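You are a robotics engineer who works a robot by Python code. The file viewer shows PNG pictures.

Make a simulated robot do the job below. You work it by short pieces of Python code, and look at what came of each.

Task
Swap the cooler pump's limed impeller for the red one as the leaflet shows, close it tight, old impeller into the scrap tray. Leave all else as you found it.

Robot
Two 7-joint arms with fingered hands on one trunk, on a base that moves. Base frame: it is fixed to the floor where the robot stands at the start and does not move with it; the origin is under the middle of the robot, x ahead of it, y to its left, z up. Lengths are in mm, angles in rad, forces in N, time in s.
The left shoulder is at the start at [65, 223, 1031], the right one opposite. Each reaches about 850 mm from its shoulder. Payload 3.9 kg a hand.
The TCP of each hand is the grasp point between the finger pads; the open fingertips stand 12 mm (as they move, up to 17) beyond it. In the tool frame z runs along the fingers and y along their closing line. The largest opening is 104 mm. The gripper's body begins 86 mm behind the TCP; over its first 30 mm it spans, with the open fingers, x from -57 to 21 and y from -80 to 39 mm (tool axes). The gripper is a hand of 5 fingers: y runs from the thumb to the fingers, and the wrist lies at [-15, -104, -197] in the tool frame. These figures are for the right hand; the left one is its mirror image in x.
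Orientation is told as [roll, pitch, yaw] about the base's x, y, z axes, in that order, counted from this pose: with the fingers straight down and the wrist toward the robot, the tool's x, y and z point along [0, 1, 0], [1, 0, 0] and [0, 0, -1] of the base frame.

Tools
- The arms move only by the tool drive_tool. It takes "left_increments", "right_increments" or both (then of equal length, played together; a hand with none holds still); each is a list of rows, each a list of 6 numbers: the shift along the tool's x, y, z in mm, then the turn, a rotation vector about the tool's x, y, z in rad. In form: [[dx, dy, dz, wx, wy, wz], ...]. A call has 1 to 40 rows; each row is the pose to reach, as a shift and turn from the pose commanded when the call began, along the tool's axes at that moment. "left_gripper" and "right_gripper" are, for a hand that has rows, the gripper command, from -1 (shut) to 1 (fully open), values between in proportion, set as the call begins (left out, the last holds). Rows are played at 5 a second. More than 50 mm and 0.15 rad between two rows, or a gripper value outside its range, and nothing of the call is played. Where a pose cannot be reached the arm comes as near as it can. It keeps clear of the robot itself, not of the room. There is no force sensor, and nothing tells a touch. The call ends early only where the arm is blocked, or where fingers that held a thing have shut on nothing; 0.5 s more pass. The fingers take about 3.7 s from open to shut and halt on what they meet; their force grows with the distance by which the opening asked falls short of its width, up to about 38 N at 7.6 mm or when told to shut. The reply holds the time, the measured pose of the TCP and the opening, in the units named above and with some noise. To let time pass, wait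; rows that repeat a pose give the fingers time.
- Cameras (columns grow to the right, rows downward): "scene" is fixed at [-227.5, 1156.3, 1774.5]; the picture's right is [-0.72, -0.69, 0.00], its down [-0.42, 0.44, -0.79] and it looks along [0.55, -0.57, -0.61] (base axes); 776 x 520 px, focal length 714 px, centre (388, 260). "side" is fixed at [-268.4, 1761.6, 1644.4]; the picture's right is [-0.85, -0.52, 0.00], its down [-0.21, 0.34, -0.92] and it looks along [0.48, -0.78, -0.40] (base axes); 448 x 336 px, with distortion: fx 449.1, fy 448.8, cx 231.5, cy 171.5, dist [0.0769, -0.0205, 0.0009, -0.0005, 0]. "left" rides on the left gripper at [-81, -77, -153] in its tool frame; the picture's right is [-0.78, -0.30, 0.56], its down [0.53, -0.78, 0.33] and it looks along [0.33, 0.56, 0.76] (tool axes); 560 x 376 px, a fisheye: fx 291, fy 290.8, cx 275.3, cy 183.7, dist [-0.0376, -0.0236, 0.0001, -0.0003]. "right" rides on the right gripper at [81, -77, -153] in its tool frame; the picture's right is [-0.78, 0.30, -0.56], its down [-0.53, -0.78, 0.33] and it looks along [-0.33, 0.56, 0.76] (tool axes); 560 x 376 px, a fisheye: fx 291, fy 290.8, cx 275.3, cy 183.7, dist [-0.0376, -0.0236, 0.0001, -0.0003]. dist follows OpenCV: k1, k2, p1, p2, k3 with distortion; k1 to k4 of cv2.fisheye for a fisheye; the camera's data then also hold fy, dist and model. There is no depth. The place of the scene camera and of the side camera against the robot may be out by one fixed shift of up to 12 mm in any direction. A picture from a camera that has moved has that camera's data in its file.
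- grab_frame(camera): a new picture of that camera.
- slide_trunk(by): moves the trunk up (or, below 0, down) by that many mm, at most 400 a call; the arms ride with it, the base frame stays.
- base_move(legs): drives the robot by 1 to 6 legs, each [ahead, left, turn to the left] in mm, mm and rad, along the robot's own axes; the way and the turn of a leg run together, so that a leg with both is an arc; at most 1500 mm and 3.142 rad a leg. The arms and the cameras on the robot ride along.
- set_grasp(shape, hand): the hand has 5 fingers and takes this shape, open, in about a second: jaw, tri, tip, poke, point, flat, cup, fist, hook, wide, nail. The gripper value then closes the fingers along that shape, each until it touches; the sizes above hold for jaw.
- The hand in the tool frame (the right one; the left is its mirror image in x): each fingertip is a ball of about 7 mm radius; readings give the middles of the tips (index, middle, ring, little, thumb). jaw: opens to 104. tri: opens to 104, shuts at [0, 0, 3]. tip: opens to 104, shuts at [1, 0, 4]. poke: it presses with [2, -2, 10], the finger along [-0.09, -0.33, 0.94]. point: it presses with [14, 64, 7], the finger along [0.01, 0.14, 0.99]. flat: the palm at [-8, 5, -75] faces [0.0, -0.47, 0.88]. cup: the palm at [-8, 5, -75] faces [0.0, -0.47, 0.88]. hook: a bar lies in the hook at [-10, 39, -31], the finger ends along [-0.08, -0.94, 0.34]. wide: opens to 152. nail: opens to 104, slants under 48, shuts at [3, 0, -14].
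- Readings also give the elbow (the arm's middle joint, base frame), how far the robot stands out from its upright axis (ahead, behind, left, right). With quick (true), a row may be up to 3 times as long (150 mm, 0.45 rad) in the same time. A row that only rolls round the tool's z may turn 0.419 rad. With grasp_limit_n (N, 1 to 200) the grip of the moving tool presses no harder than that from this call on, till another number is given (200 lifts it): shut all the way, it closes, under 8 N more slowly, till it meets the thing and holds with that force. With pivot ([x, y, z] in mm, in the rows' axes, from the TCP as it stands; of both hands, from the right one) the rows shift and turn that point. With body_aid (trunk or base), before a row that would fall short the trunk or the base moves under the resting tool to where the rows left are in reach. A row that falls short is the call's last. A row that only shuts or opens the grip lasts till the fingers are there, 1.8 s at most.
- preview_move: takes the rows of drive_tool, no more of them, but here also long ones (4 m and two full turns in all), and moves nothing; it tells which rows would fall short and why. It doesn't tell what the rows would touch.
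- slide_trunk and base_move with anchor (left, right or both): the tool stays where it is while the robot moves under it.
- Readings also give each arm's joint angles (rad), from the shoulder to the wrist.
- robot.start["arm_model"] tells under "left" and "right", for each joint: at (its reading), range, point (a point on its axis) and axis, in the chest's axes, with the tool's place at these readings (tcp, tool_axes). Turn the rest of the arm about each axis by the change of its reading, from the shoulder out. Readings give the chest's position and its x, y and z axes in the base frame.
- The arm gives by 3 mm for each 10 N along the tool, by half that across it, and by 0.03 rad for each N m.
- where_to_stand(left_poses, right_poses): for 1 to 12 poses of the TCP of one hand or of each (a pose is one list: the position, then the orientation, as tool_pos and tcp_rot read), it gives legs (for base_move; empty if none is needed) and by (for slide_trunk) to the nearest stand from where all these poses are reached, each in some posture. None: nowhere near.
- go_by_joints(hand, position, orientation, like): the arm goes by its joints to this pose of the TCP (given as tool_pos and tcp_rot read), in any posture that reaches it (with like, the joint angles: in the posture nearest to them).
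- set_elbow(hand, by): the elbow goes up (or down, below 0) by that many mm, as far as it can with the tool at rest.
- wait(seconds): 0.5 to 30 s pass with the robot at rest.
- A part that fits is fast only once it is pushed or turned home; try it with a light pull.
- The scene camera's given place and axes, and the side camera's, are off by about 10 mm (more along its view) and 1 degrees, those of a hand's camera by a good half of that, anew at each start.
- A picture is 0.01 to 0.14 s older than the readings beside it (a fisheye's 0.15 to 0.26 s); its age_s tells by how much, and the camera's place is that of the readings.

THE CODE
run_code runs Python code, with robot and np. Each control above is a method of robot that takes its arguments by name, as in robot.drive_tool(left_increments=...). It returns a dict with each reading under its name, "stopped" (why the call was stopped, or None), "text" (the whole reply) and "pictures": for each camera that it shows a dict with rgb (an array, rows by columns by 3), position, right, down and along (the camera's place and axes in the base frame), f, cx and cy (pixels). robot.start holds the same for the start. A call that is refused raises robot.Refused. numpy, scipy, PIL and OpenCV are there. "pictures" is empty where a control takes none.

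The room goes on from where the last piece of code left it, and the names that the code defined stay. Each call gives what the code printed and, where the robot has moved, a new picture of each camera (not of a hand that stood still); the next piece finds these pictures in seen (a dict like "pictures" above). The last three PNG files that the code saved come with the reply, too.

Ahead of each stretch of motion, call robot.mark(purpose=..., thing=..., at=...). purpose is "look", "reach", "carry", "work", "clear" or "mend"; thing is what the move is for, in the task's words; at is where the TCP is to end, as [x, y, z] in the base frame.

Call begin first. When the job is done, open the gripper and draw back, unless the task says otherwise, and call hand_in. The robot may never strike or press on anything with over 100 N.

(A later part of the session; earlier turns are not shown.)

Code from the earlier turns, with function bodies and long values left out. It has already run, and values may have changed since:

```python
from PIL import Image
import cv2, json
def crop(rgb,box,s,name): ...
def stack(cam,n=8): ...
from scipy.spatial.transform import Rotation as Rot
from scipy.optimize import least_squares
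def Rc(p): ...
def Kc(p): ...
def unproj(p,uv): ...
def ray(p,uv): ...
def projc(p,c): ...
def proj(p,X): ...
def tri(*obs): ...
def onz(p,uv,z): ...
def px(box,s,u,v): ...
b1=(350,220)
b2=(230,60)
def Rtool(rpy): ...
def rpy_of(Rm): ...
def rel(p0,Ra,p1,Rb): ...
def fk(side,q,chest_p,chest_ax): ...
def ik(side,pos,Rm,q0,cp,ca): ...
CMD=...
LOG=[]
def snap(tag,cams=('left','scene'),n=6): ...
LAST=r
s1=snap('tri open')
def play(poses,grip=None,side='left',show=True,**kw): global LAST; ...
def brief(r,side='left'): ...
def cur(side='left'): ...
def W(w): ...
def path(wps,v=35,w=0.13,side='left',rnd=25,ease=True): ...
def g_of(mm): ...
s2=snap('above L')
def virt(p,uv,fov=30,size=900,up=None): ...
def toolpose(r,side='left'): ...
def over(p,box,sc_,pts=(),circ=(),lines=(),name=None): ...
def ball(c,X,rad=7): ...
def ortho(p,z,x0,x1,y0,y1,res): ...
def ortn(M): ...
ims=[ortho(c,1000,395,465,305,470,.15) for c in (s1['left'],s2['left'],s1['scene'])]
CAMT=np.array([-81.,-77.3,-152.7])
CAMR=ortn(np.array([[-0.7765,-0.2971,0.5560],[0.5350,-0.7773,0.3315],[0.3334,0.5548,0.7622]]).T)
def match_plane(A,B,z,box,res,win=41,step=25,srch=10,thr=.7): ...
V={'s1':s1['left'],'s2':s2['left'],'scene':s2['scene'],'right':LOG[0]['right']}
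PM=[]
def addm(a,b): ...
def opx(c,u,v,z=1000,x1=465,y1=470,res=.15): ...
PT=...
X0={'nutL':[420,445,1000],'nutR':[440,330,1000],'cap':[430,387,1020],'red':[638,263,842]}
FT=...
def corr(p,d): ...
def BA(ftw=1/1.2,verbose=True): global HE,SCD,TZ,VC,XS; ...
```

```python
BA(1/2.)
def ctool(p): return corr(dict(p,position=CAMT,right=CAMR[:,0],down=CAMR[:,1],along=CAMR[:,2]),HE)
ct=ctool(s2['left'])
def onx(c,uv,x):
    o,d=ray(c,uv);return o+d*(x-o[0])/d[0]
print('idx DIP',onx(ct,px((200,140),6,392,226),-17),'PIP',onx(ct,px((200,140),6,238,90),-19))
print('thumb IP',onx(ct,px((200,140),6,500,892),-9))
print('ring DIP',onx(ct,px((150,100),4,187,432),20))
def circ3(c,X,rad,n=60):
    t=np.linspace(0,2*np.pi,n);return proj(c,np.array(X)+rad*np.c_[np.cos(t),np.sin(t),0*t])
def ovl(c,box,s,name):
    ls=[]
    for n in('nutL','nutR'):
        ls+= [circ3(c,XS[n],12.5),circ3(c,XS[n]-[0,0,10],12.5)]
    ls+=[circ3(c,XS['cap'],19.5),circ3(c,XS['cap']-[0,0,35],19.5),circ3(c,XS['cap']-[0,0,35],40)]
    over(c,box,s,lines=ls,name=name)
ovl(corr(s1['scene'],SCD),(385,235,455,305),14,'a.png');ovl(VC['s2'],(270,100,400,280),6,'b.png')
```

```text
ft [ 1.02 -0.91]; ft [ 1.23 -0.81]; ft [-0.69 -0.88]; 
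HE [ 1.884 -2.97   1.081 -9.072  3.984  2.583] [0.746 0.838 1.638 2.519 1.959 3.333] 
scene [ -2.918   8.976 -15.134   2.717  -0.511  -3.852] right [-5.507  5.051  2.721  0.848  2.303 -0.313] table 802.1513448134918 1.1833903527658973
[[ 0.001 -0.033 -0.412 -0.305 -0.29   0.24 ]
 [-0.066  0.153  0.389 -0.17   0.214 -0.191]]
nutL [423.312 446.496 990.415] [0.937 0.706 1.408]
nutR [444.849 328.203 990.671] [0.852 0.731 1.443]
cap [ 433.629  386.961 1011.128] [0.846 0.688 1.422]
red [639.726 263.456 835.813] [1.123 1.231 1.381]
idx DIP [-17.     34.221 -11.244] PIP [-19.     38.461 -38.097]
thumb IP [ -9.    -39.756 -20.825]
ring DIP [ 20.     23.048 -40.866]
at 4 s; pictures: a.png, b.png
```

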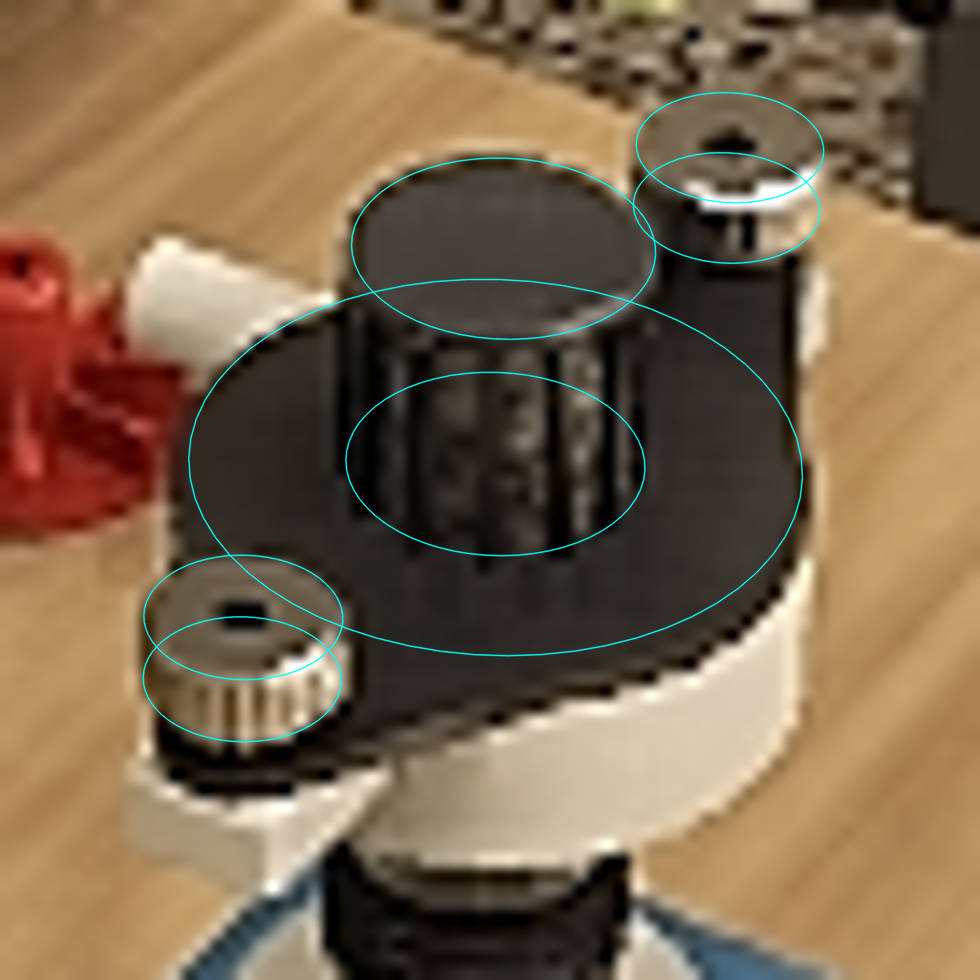

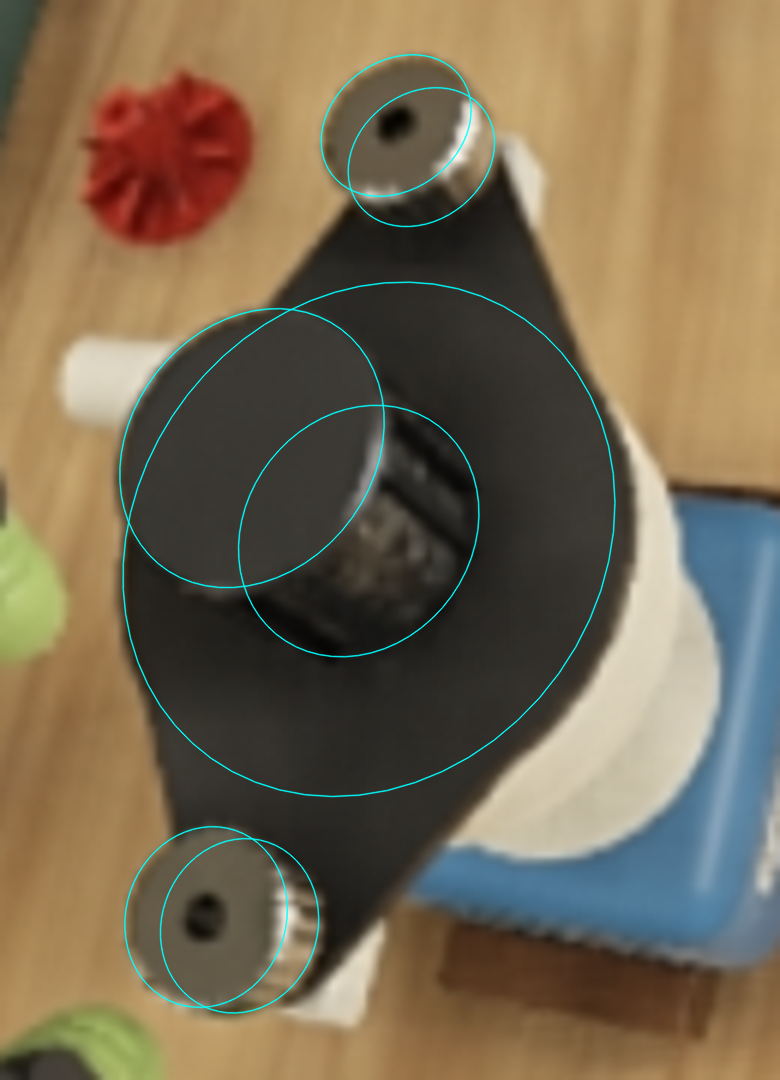

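```python
def campose(c):
    Rm=ortn(Rc(c))@CAMR.T;return c['position']-Rm@CAMT,Rm
for s in (LOG[0],s1,s2):
    p,Rm=campose(s['left']);print(p,rpy_of(Rm))
def look(tag):
    s=snap(tag);s['r']=LAST;s['cmd']=cur();p,Rm=campose(s['left']);s['p']=p;s['R']=Rm
    s['c']=corr(s['left'],HE);s['sc']=corr(s['scene'],SCD);s['ct']=ctool(s['left'])
    print(tag,'campose',p.round(2),rpy_of(Rm).round(4),'err',(p-s['cmd'][:3]).round(2));return s
off=campose(s2['left'])[0]-CMD['left'][0];print(off)
def at_axis(X,z,yaw,c=(0,1.0)):
    return list(np.r_[X[:2],z]-Rtool([0,0,yaw])@np.r_[c,0]-off)+[yaw]
r=play(path([at_axis(XS['nutL'],1020,-0.68),at_axis(XS['nutL'],991,-0.68)],v=14))
s3=look('at nut L')
ovl(s3['c'],(220,90,400,320),5,'a.png');ovl(s3['sc'],(370,225,455,305),12,'b.png')
```

```text
[ 338.77   398.377 1084.772] [-0.  0.  0.]
[ 338.628  398.423 1085.02 ] [-0.001  0.001  0.   ]
[ 419.163  442.558 1046.316] [ 0.    -0.001 -0.699]
[-0.837 -2.442  1.316]
t 5.3 pos [423.3, 447.4, 990.7] rot [-0.005, 0.0, -0.679] cmd [423.4 449.6 989.7] [ 0.    0.   -0.68] open 40.7
   tips [[-9.1, 27.1, 3.8], [8.6, 27.2, 3.7], [25.2, -6.9, -55.0], [35.4, -8.5, -62.5], [0.3, -27.4, 3.2]] q [0.168, 1.6, 0.513, 1.71, 1.977, -1.47, -0.447]
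at nut L campose [422.17 446.88 989.94] [-0.004 -0.001 -0.68 ] err [-1.2  -2.69  0.26]
at 5 s; pictures: scene, left, side, a.png, b.png
```

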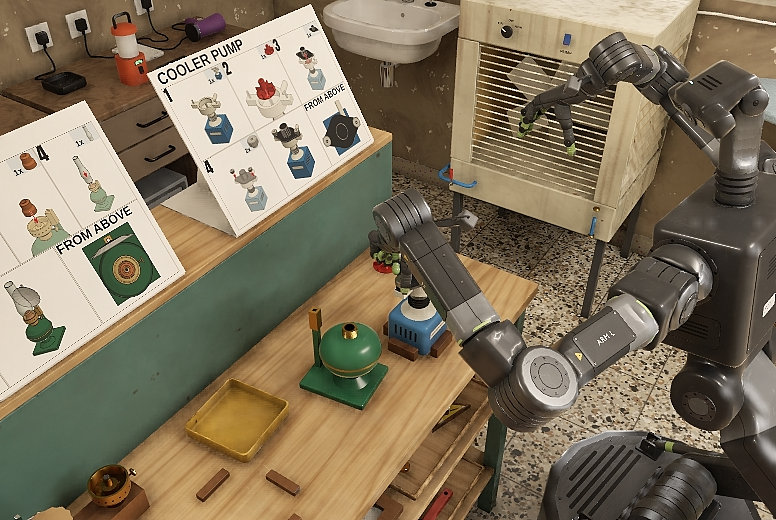

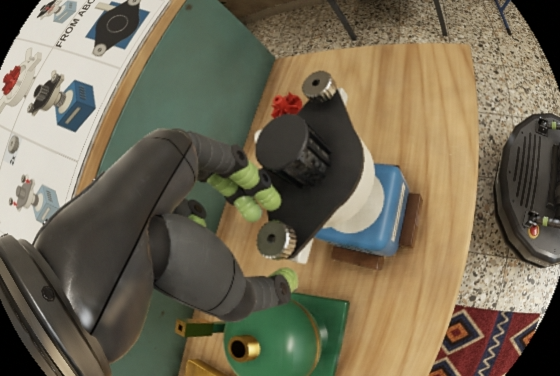

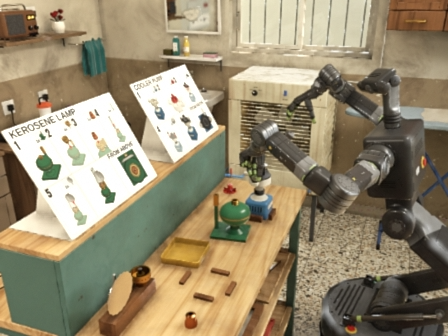

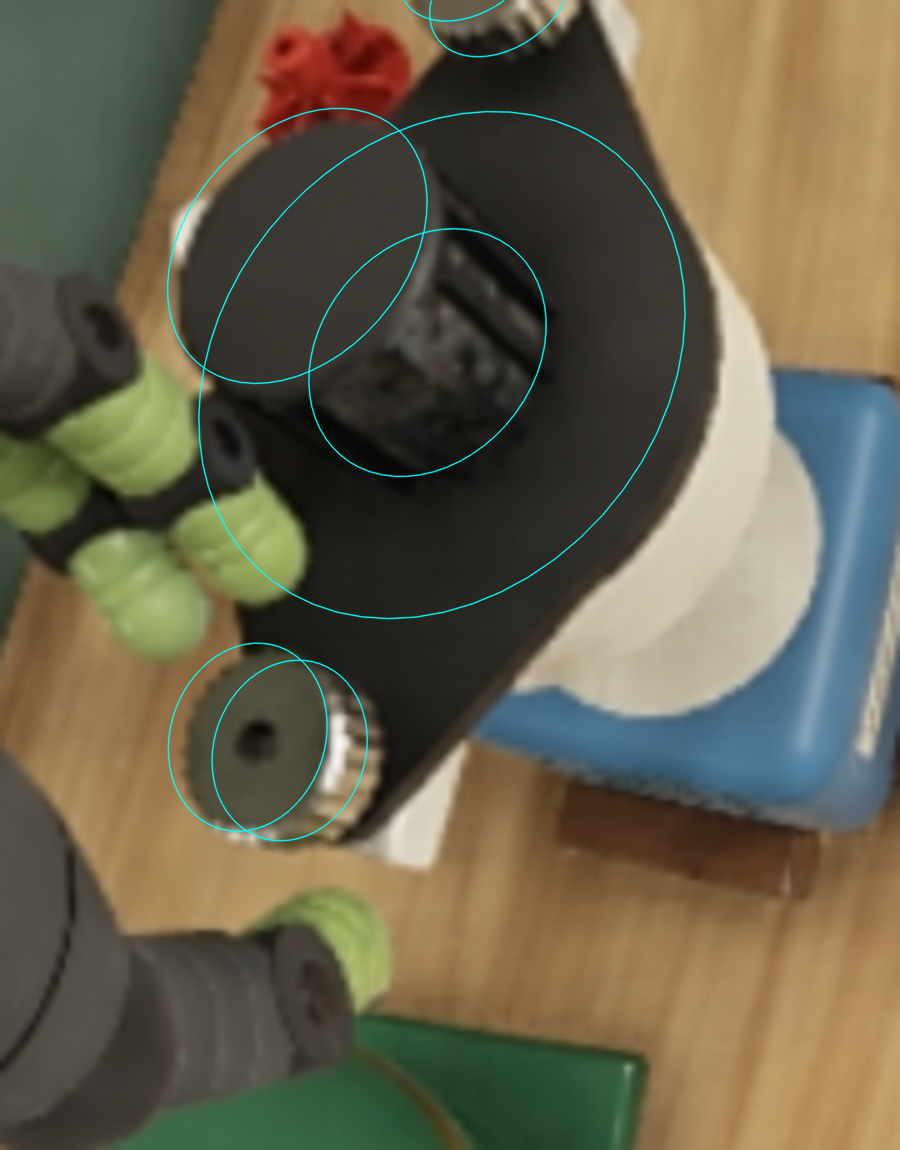

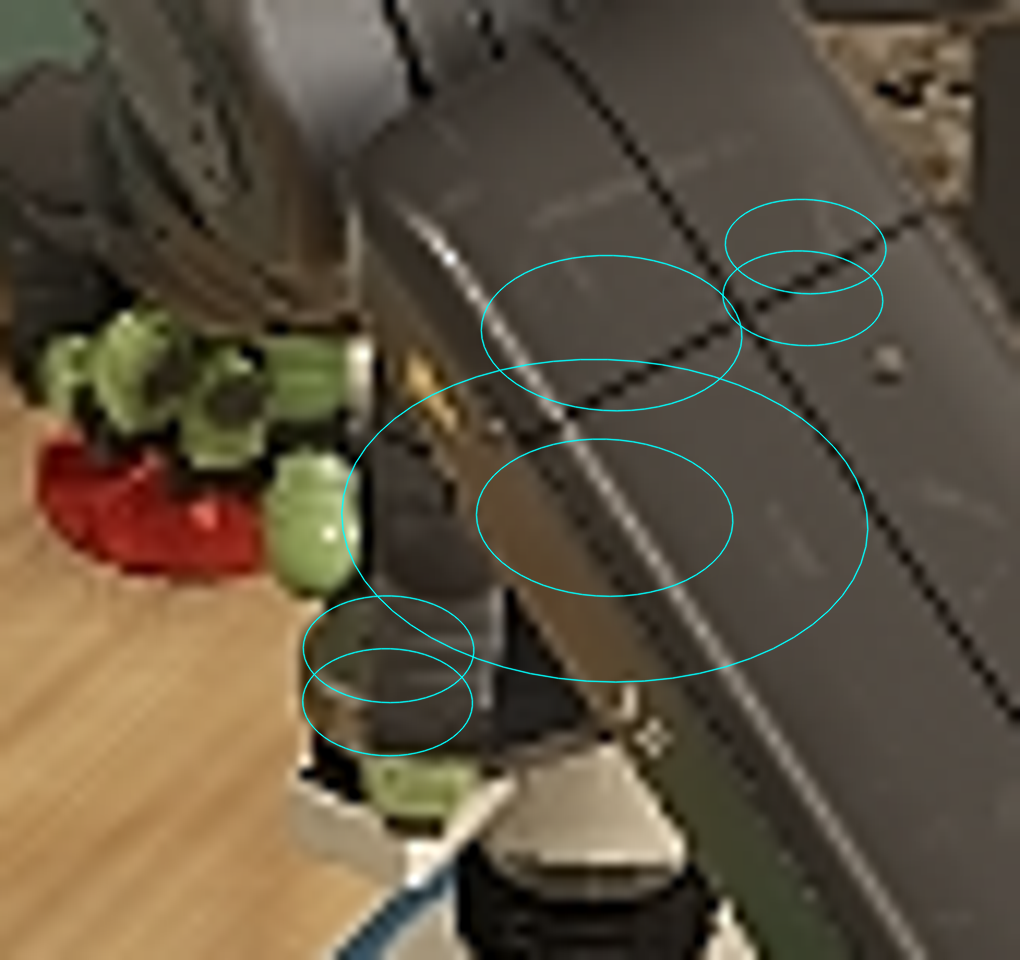

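```python
from scipy.ndimage import map_coordinates
REF={k:VC[k] for k in ('s1','s2','scene','right')}
def locate(s,refs=None,verbose=True,pts=()):
    c=s['c'];obs=[]
    for k in (refs or REF):
        A=REF[k]
        for z,box,res,kw in ((0,(-500,1300,-1300,1700),3,dict(win=31,step=22,srch=8)),(TZ,(200,750,50,1100),1.,dict(win=51,step=20,srch=6))):
            m=match_plane(A,c,z,box,res,**kw)
            for a,b in m: obs.append(np.r_[onz(A,a,z),b,.5 if z>100 else .3])
    for X,uv in pts: obs.append(np.r_[X,uv,.2])
    obs=np.array(obs)
    def f(d):
        e=((proj(corr(c,d),obs[:,:3])-obs[:,3:5])/obs[:,5:]).ravel()
        return np.r_[np.sign(e)*np.sqrt(np.log1p(e*e)),d/[2,2,2,5,5,5]]
    o=least_squares(f,np.zeros(6));cc=corr(c,o.x);ct=s['ct']
    Rm=Rc(cc)@Rc(ct).T;p=cc['position']-Rm@ct['position']
    s['cv']=cc;s['pv']=p;s['Rv']=Rm
    if verbose: print('n floor',(obs[:,2]<1).sum(),'table',(obs[:,2]>1).sum(),'med',np.median(np.linalg.norm(proj(cc,obs[:,:3])-obs[:,3:5],axis=1)).round(2),'vis pose',p.round(2),rpy_of(Rm).round(4),'vis-cmd',(p-s['cmd'][:3]).round(2),'vis-campose',(p-s['p']).round(2))
    return cc
def fitcirc(c,X,rad,arc=(0,360),w=2.5,fix=False,it=2):
    X=np.array(X,float);img=c['rgb'].astype(float)
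    for _ in range(it):
        t=np.radians(np.linspace(*arc,70));rr=np.linspace(rad-w,rad+w,51)
        Pp=X+np.stack([np.outer(np.cos(t),rr),np.outer(np.sin(t),rr),np.zeros((70,51))],-1)
        uv=proj(c,Pp.reshape(-1,3))
        v=np.stack([map_coordinates(img[...,k],[uv[:,1],uv[:,0]],order=3) for k in range(3)],-1).reshape(70,51,3)
        g=np.linalg.norm(np.gradient(v,axis=1),axis=2);k=g.argmax(1);m=(k>1)&(k<49)
        E=Pp[np.arange(70),k][m,:2]
        o=least_squares(lambda x:np.r_[np.linalg.norm(E-x[:2],axis=1)-(rad if fix else x[2]),(x[2]-rad)*1e-3],np.r_[X[:2],rad],loss='cauchy',f_scale=.25)
        X[:2]=o.x[:2];rad=o.x[2];w=min(w,1.6)
    return X,rad
def hole(c,X,rad=4.5,it=3):
    X=np.array(X,float)
    for _ in range(it):
        o=ortho(c,X[2],X[0]-6,X[0]+6,X[1]-6,X[1]+6,.1).astype(float).mean(2)
        i,j=np.indices(o.shape);dx=6-i*.1;dy=6-j*.1;d=np.hypot(dx,dy)
        bg=np.median(o[(d>rad-.5)&(d<rad+1)]);lo=o[d<rad].min()
        w=np.clip(((bg-o)/(bg-lo)-.2)/.25,0,1)*(d<rad)
        X[0]+=(w*dx).sum()/w.sum();X[1]+=(w*dy).sum()/w.sum()
    return X
cc=locate(s3)
for c in (VC['s1'],VC['s2'],cc):
    print([hole(c,XS[n]) for n in('nutL','nutR')],[fitcirc(c,XS[n],12.5,(-100,100)) for n in('nutL',)])
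ovl(cc,(220,60,400,320),4.5,'a.png')
X=hole(cc,XS['nutL']);print('nut in tool',s3['Rv'].T@(X-s3['pv']))
```

```text
n floor 349 table 113 med 0.09 vis pose [423.08 446.72 991.69] [-0.003 -0.001 -0.68 ] vis-cmd [-0.3  -2.85  2.01] vis-campose [ 0.9  -0.16  1.75]
[array([422.9  , 446.19 , 990.415]), array([444.227, 327.065, 990.671])] [(array([422.636, 445.752, 990.415]), np.float64(12.586184965640266))]
[array([423.235, 446.652, 990.415]), array([444.736, 328.152, 990.671])] [(array([423.006, 446.198, 990.415]), np.float64(12.296406657663669))]
[array([423.55 , 446.295, 990.415]), array([444.714, 328.456, 990.671])] [(array([422.761, 446.431, 990.415]), np.float64(12.5174035193409))]
nut in tool [-0.026  0.632  1.276]
at 5 s; pictures: a.png
```

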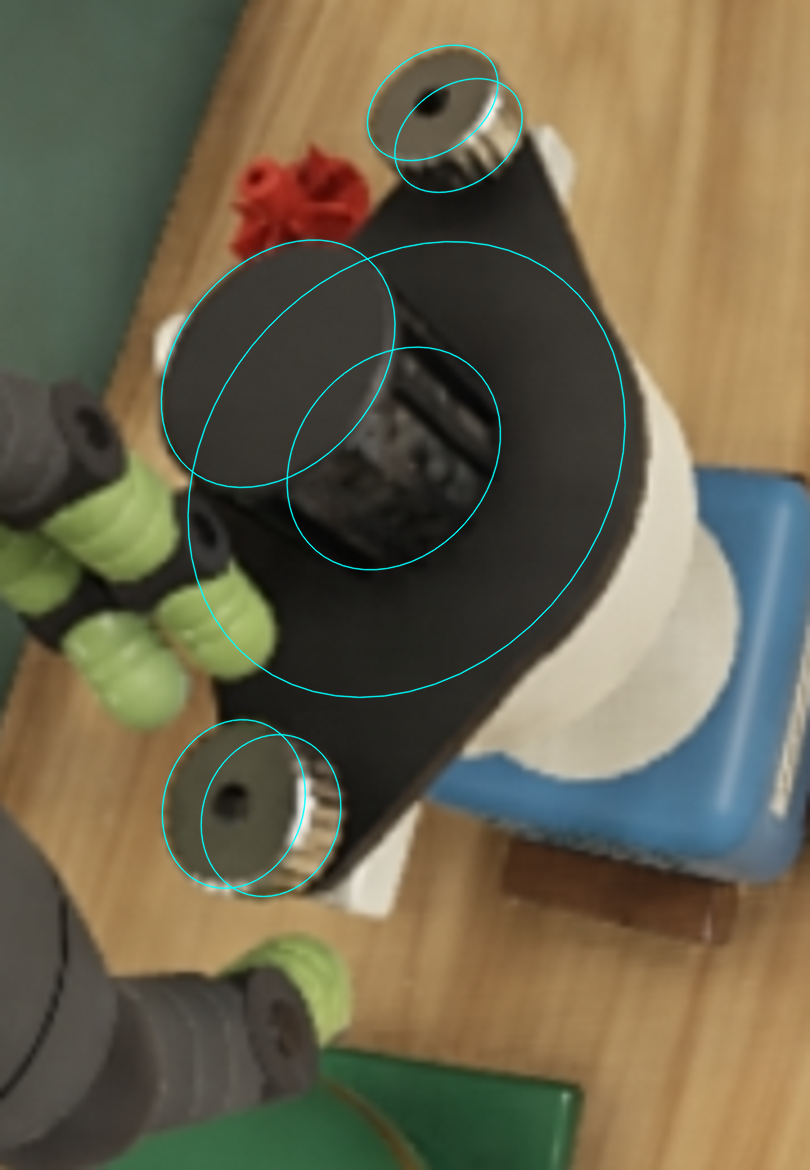

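```python
s3b=look('at nut L again');cc=locate(s3b);print(s3b['left']['age_s'],np.abs(s3b['left']['rgb'].astype(float)-s3['left']['rgb']).mean())
print(robot.preview_move(left_increments=[[0,0,0,0,0,0]]))
```

```text
at nut L again campose [422.17 446.88 989.94] [-0.004 -0.001 -0.68 ] err [-1.2  -2.69  0.26]
n floor 352 table 114 med 0.1 vis pose [423.09 446.69 991.65] [-0.003 -0.001 -0.68 ] vis-cmd [-0.28 -2.88  1.97] vis-campose [ 0.92 -0.19  1.71]
0.157 2.772638044579534
{'stopped': None, 'text': 'every row is in reach\nleft fingertips at the last pose, as now bent (base frame): [[438.0, 424.0, 987.0], [449.0, 437.0, 987.0], [433.0, 472.0, 1046.0], [439.0, 481.0, 1053.0], [401.0, 466.0, 988.0]]', 'every row is in reach': '', 'left fingertips at the last pose, as now bent (base frame)': [[438.0, 424.0, 987.0], [449.0, 437.0, 987.0], [433.0, 472.0, 1046.0], [439.0, 481.0, 1053.0], [401.0, 466.0, 988.0]], 'pictures': {}}
at 5 s; pictures: scene, side
```

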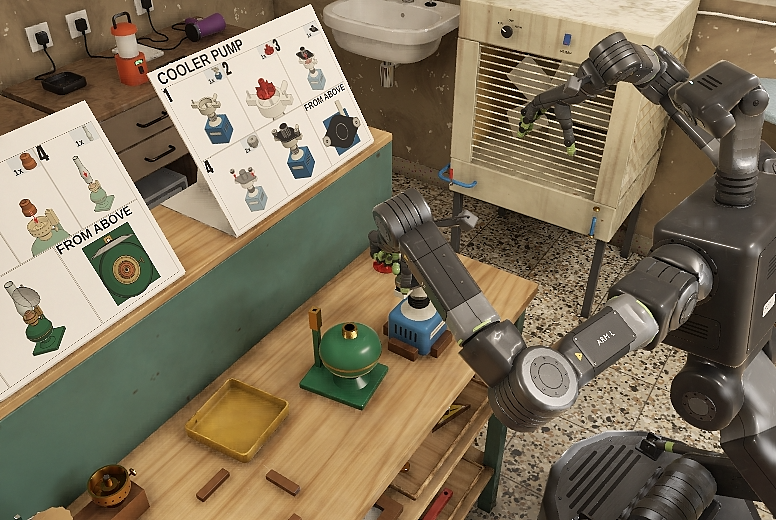

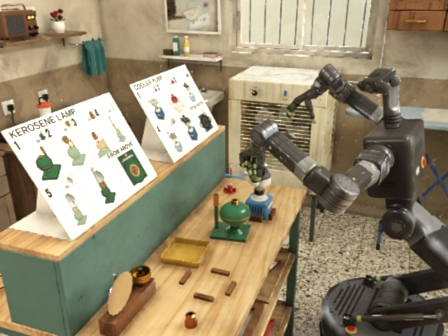

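```python
def true_cmd(side='left',n=60):
    tips=np.array(LAST[side+'_fingertips']);rng=np.random.default_rng(0);A=[];B=[]
    for i in range(n):
        d=rng.uniform(-30,30,3)*[1,1,.5]-[0,0,20]
        o=robot.preview_move(**{side+'_increments':[[*map(float,d),0,0,0]]})
        A+=list(tips+d);B+=o[side+' fingertips at the last pose, as now bent (base frame)']
    A=np.array(A);B=np.array(B)
    Rm=Rot.align_vectors(B-B.mean(0),A-A.mean(0))[0].as_matrix();p=B.mean(0)-Rm@A.mean(0)
    print('true cmd',p,rpy_of(Rm),'rms',(A@Rm.T+p-B).std(),'diff',p-CMD[side][0]);return p,Rm
tc=true_cmd()
```

```text
true cmd [422.093 448.168 991.495] [-0.006  0.007 -0.682] rms 0.3878256338105202 diff [-1.278 -1.399  1.811]
at 5 s; pictures: scene, side
```

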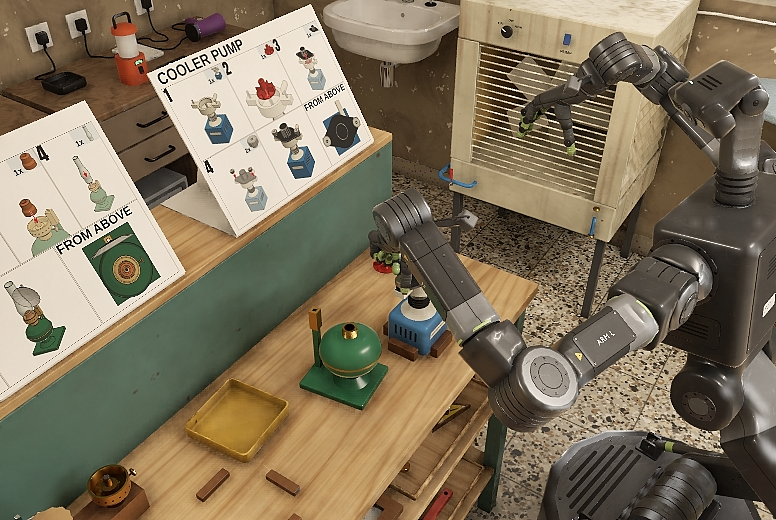

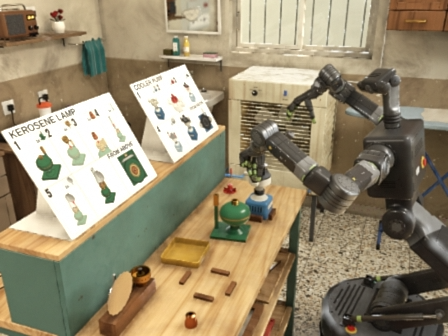

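```python
def shift(d=(0,0,0),dyaw=0,n=1):
    c=cur();t=c+np.r_[d,0,0,dyaw]
    return [((c+(t-c)*(i+1)/n)[:3],Rtool((c+(t-c)*(i+1)/n)[3:])) for i in range(n)]
r=play(shift([0,0,-1.8])*3,grip=-1,grasp_limit_n=25)
s4=look('grip nut L');cc=locate(s4)
X=hole(cc,XS['nutL']);print(X,'nut in tool',s4['Rv'].T@(X-s4['pv']),hole(cc,XS['nutR']))
ovl(cc,(220,60,400,320),4.5,'a.png')
```

```text
t 6.4 pos [422.4, 448.0, 990.2] rot [-0.005, 0.0, -0.679] cmd [423.4 449.6 987.9] [ 0.    0.   -0.68] open 21.8
   tips [[-9.4, 18.9, 4.8], [9.6, 19.8, 4.1], [25.2, -6.9, -55.0], [35.4, -8.5, -62.5], [-1.2, -18.1, 3.1]] q [0.171, 1.59, 0.517, 1.716, 1.969, -1.477, -0.445]
grip nut L campose [423.49 446.41 990.62] [-0.004 -0.002 -0.68 ] err [ 0.12 -3.16  2.74]
n floor 347 table 100 med 0.08 vis pose [422.95 446.48 989.01] [-0.004 -0.001 -0.681] vis-cmd [-0.42 -3.08  1.12] vis-campose [-0.54  0.08 -1.61]
[423.074 446.463 990.415] nut in tool [ 0.06   0.112 -1.408] [445.019 329.096 990.671]
at 6 s; pictures: scene, left, side, a.png
```

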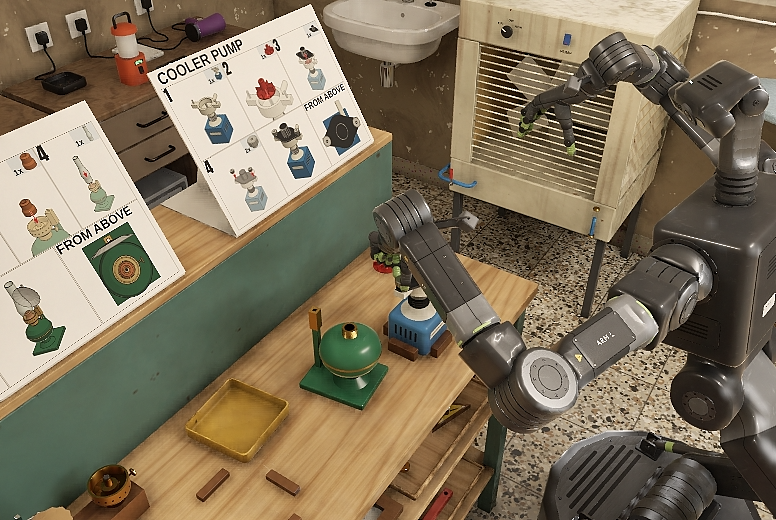

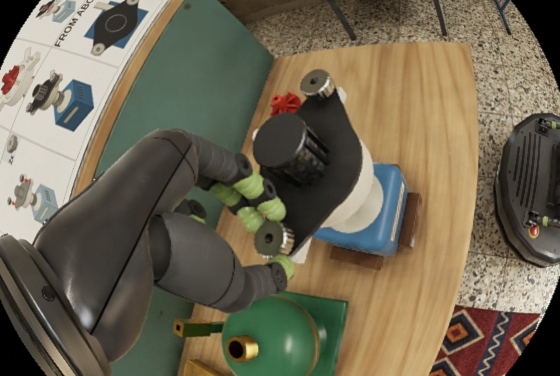

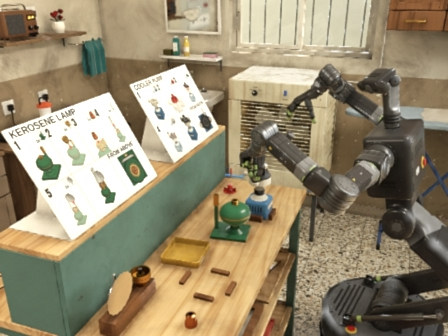

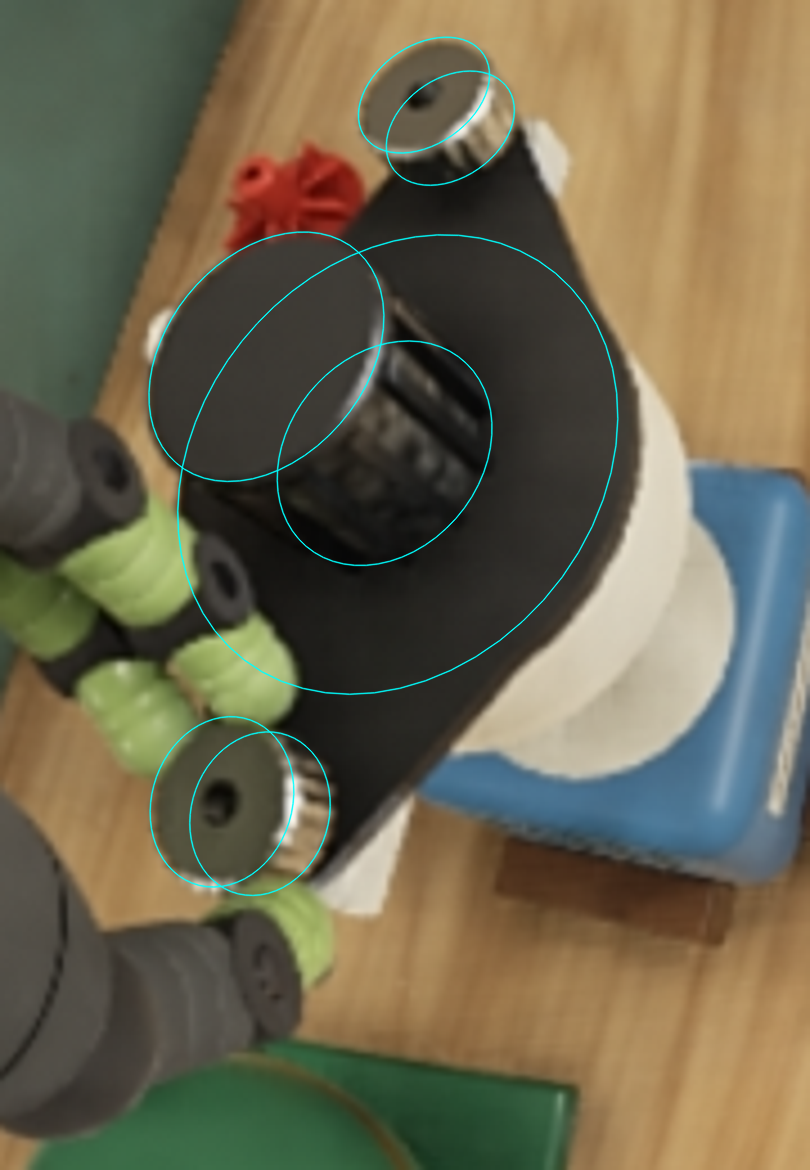

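```python
robot.mark(purpose='work',thing='unscrew the left cover nut',at=[423,446,990])
c=cur();r=play(path([[c[0],c[1],c[2]+1.0,1.25]],w=0.145))
s5=look('stroke1 L');cc=locate(s5)
X=hole(cc,XS['nutL']);print(X,'nut in tool',s5['Rv'].T@(X-s5['pv']),hole(cc,XS['nutR']))
print('scene',hole(s5['sc'],XS['nutL']),hole(corr(s1['scene'],SCD),XS['nutL']))
ovl(cc,(220,150,440,376),4.5,'a.png');ovl(s5['sc'],(370,225,455,305),12,'b.png')
```

```text
t 10.0 pos [423.7, 446.9, 989.9] rot [-0.011, -0.001, 1.247] cmd [423.4 449.6 988.9] [0.   0.   1.25] open 17.2
   tips [[-9.5, 15.9, 2.6], [9.3, 17.8, 3.1], [24.9, -5.1, -65.0], [36.0, -6.5, -70.4], [-1.4, -15.0, 1.6]] q [-0.052, 2.002, 0.536, 2.028, 1.429, -1.777, 1.806]
stroke1 L campose [424.48 446.89 989.99] [-0.01  -0.003  1.248] err [ 1.11 -2.68  1.11]
n floor 0 table 22 med 0.53 vis pose [422.3  446.7  988.18] [-0.003 -0.     1.236] vis-cmd [-1.07 -2.86 -0.71] vis-campose [-2.18 -0.18 -1.82]
[422.048 447.667 990.415] nut in tool [ 0.551  0.828 -2.241] [445.282 329.71  990.671]
scene [422.365 446.643 990.415] [423.675 446.374 990.415]
at 10 s; pictures: scene, left, side, a.png, b.png
```

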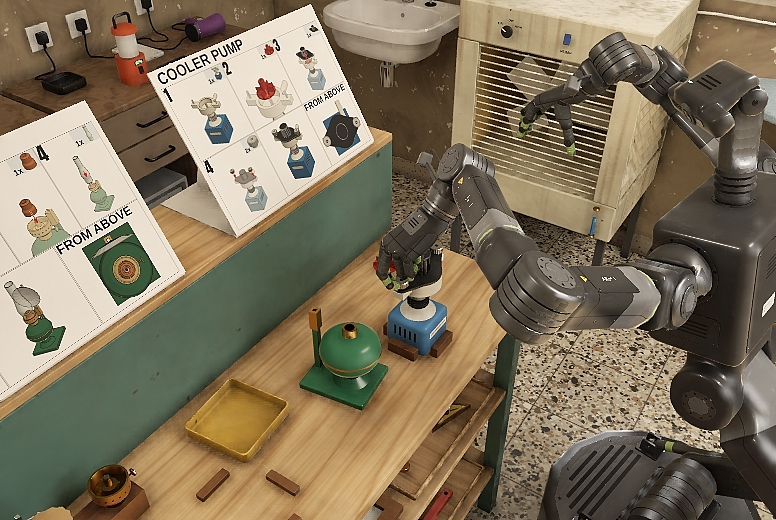

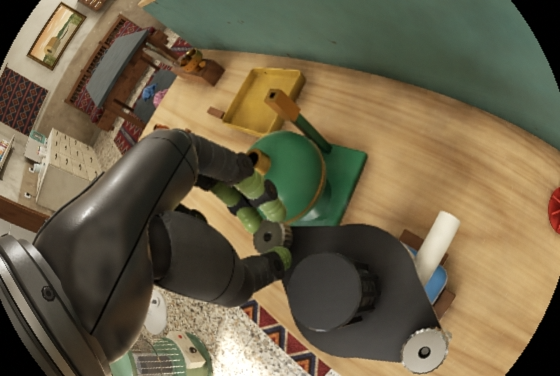

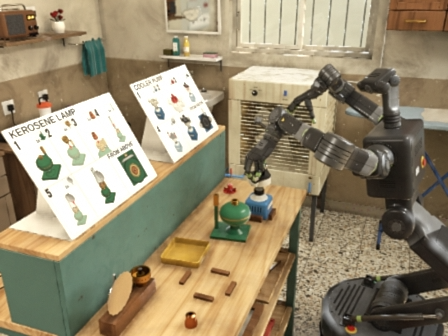

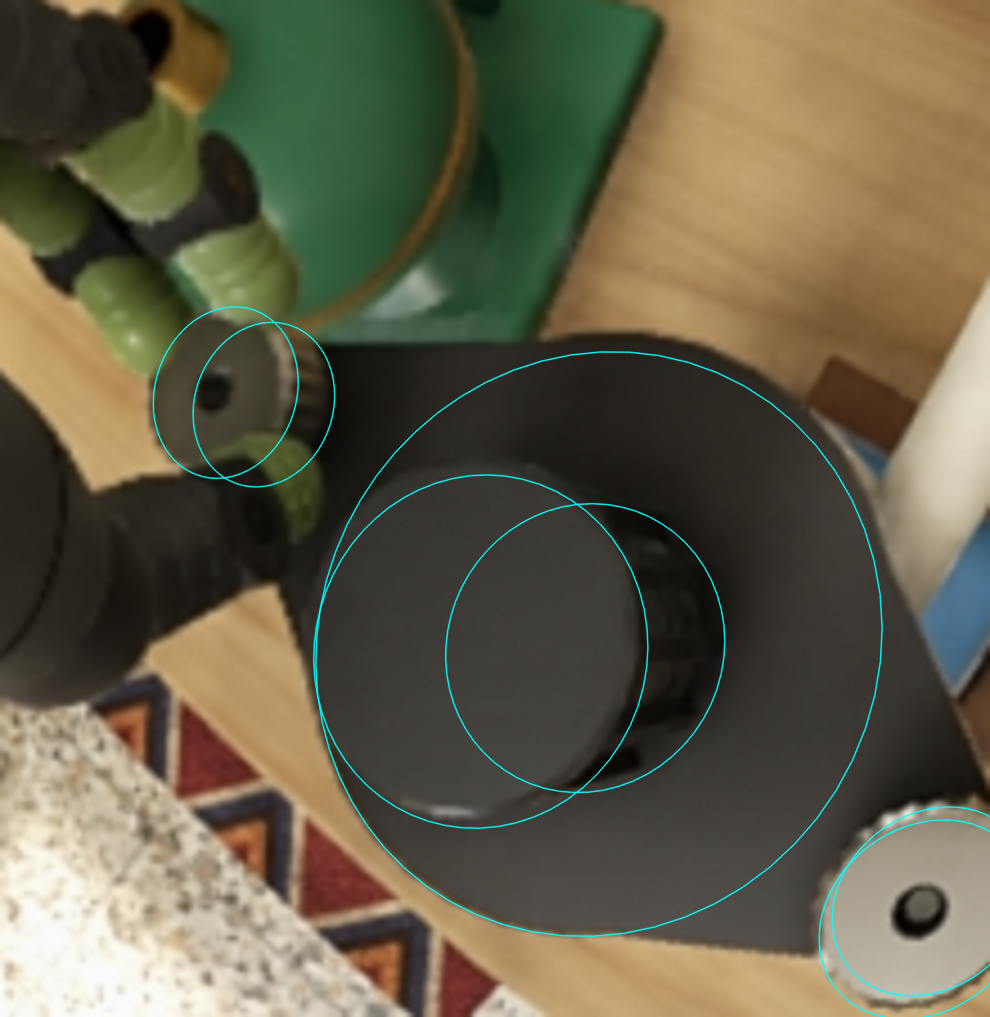

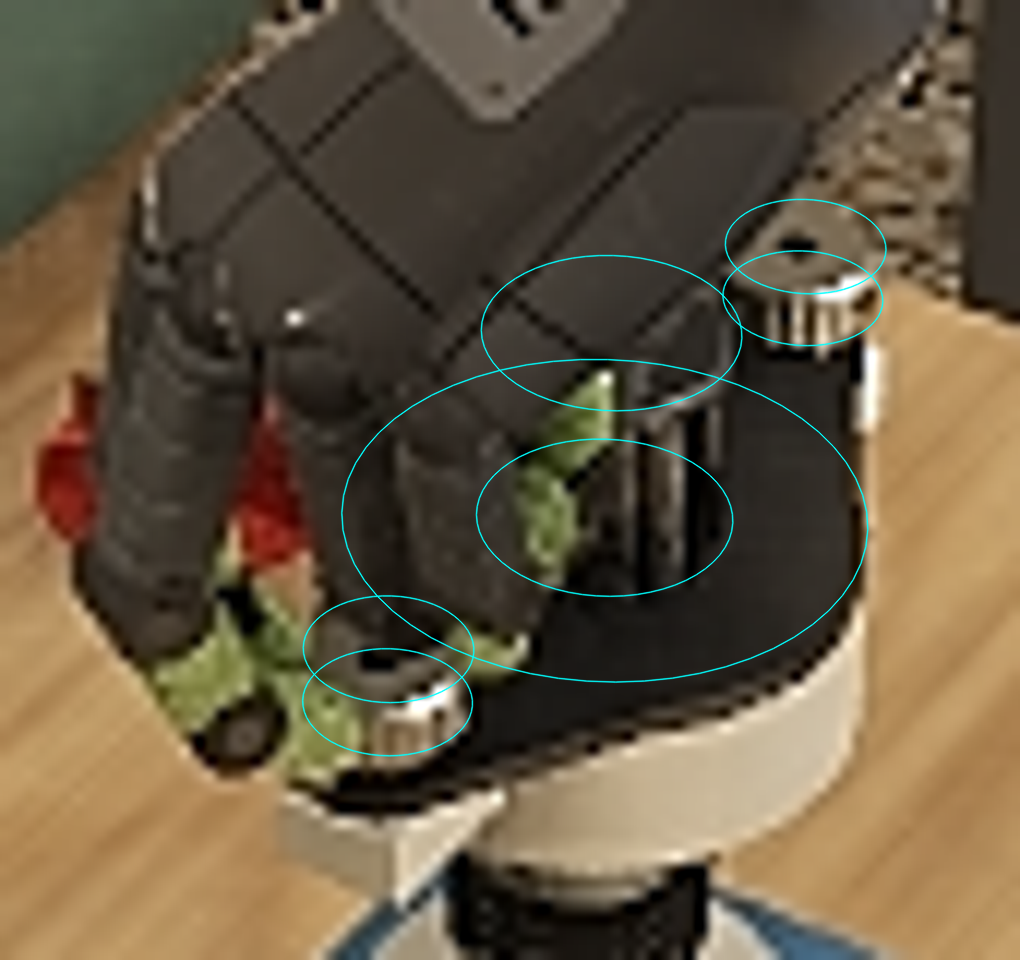

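```python
def side_by(imgs,box,s,name):
    Image.fromarray(np.hstack([np.array(Image.fromarray(i).crop(box).resize((int((box[2]-box[0])*s),int((box[3]-box[1])*s)),Image.BICUBIC)) for i in imgs])).save(name)
side_by([s1['scene']['rgb'],s5['scene']['rgb']],(388,268,422,302),20,'a.png')
side_by([s4['left']['rgb'],s5['left']['rgb']],(230,180,310,290),8,'b.png')
def reg(A,B,box):
    a=cv2.GaussianBlur(A.astype(np.float32),(0,0),.6);b=cv2.GaussianBlur(B.astype(np.float32),(0,0),.6)
    yy,xx=np.mgrid[box[1]:box[3],box[0]:box[2]];ta=a[yy,xx].ravel()
    def f(d):
        tb=np.stack([map_coordinates(b[box[1]-10:box[3]+10,box[0]-10:box[2]+10,k],[yy+d[1]-box[1]+10,xx+d[0]-box[0]+10],order=3) for k in range(3)],-1).ravel().astype(float)
        return (tb-tb.mean())/tb.std()-(ta-ta.mean())/ta.std()
    o=least_squares(f,[.1,.1],diff_step=1e-2,loss='soft_l1',f_scale=.2);return o.x.round(2),o.fun.std().round(2)
for nm,bx in dict(nutL=(401,281,411,290),earL=(393,291,404,299),bowl=(420,283,444,297),nutR=(433,243,445,254),earR=(438,252,447,266),body=(390,320,430,345),lampbase=(300,380,380,410)).items():
    print(nm,reg(s1['scene']['rgb'],s5['scene']['rgb'],bx))
for s in (s4,s5):
    ct=s['ct'];print(hole(ct,[0,0,-1.4]))
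```

```text
nutL (array([-1.1 ,  0.91]), np.float64(0.28))
earL (array([-0.78,  0.98]), np.float64(0.35))
bowl (array([-0.82,  0.84]), np.float64(0.18))
nutR (array([-0.67,  0.26]), np.float64(0.61))
earR (array([-0.56,  0.23]), np.float64(0.23))
body (array([-0.61,  0.2 ]), np.float64(0.14))
lampbase (array([0.06, 0.03]), np.float64(0.14))
[ 0.065  0.116 -1.4  ]
[ 1.025  1.254 -1.4  ]
at 10 s; pictures: a.png, b.png
```

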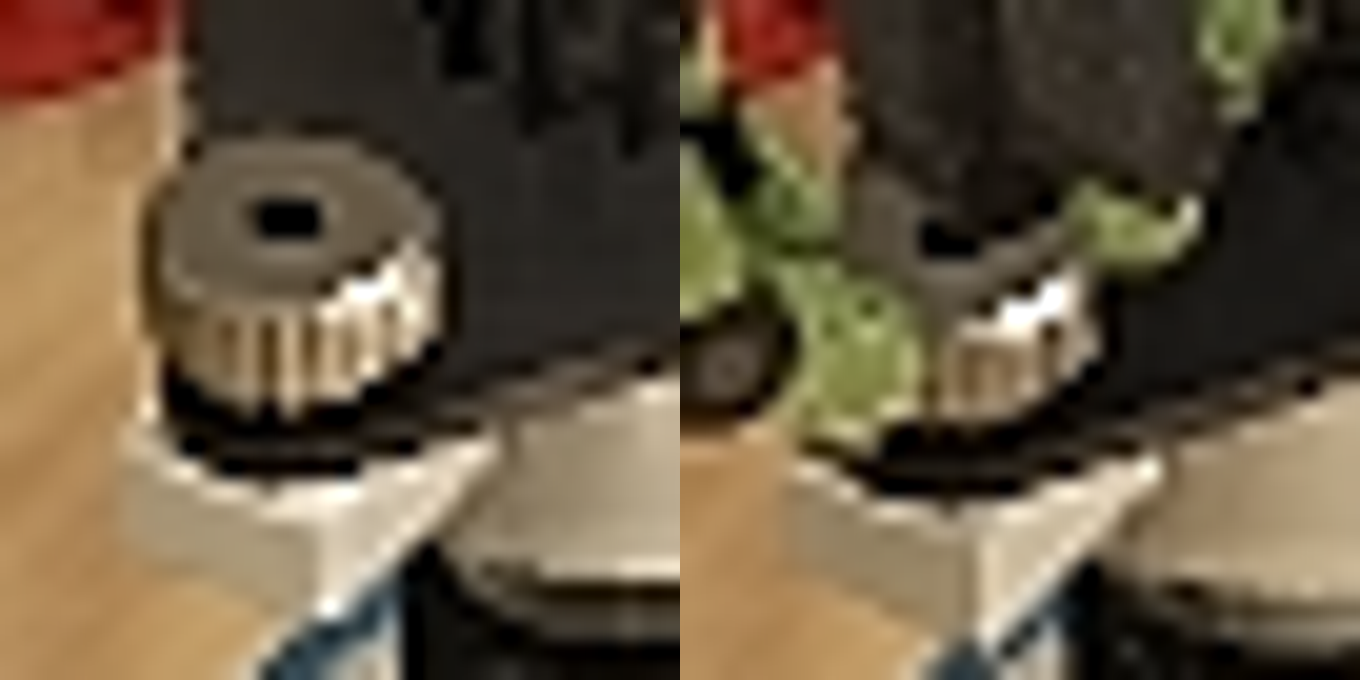

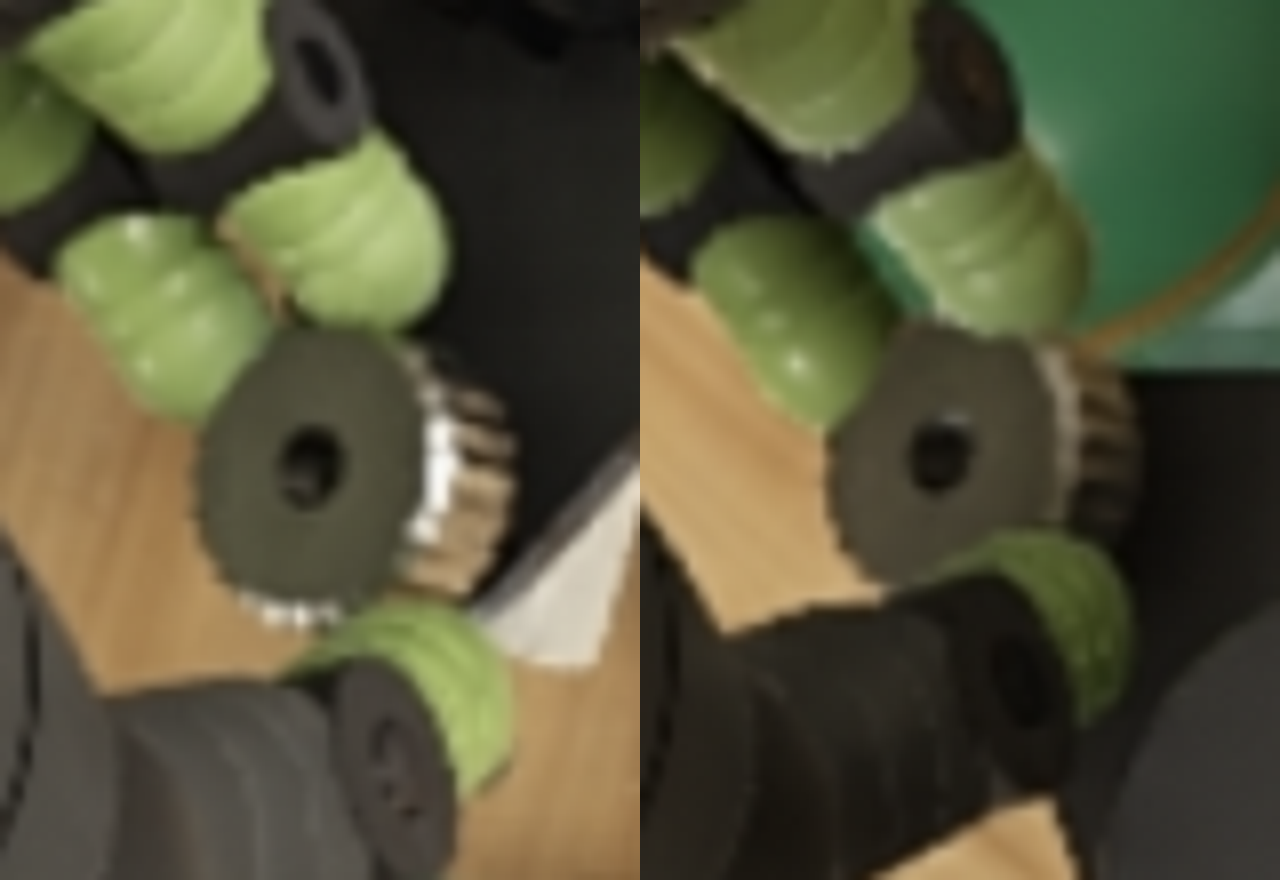

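```python
ct=s5['ct']
print('thumb IP',onx(ct,px((230,180),8,380,670),-9),'idx DIP',onx(ct,px((230,180),8,328,58),-17),'PIP',onx(ct,px((220,150),4.5,118,62),-19))
r=play(shift([0,0,3],n=2))
s6=look('pull1 L')
BX=dict(nutL=(401,281,411,290),earL=(393,291,404,299),bowl=(420,283,444,297),earR=(438,252,447,266),body=(390,320,430,345))
for nm,bx in BX.items(): print(nm,reg(s5['scene']['rgb'],s6['scene']['rgb'],bx))
print(hole(s6['ct'],[0,0,-1.4]))
side_by([s5['scene']['rgb'],s6['scene']['rgb']],(388,268,422,302),20,'a.png')
side_by([s5['left']['rgb'],s6['left']['rgb']],(230,180,310,290),8,'b.png')
```

```text
thumb IP [ -9.    -24.509 -17.961] idx DIP [-17.     27.493  -8.18 ] PIP [-19.     33.606 -33.726]
t 10.7 pos [423.8, 446.7, 990.9] rot [-0.008, 0.001, 1.247] cmd [423.4 449.6 991.9] [0.   0.   1.25] open 16.6
   tips [[-9.5, 15.9, 2.6], [9.3, 17.8, 3.1], [24.9, -5.1, -65.0], [36.0, -6.5, -70.4], [-1.4, -15.0, 1.6]] q [-0.052, 2.005, 0.536, 2.025, 1.435, -1.777, 1.805]
pull1 L campose [423.77 445.92 989.66] [-0.008  0.001  1.249] err [ 0.4  -3.65 -2.22]
nutL (array([0.56, 0.21]), np.float64(0.28))
earL (array([0.06, 0.09]), np.float64(0.09))
bowl (array([0.25, 0.05]), np.float64(0.1))
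earR (array([ 0.27, -0.04]), np.float64(0.17))
body (array([0.03, 0.  ]), np.float64(0.05))
[ 0.645  1.314 -1.4  ]
at 11 s; pictures: scene, side, a.png, b.png
```

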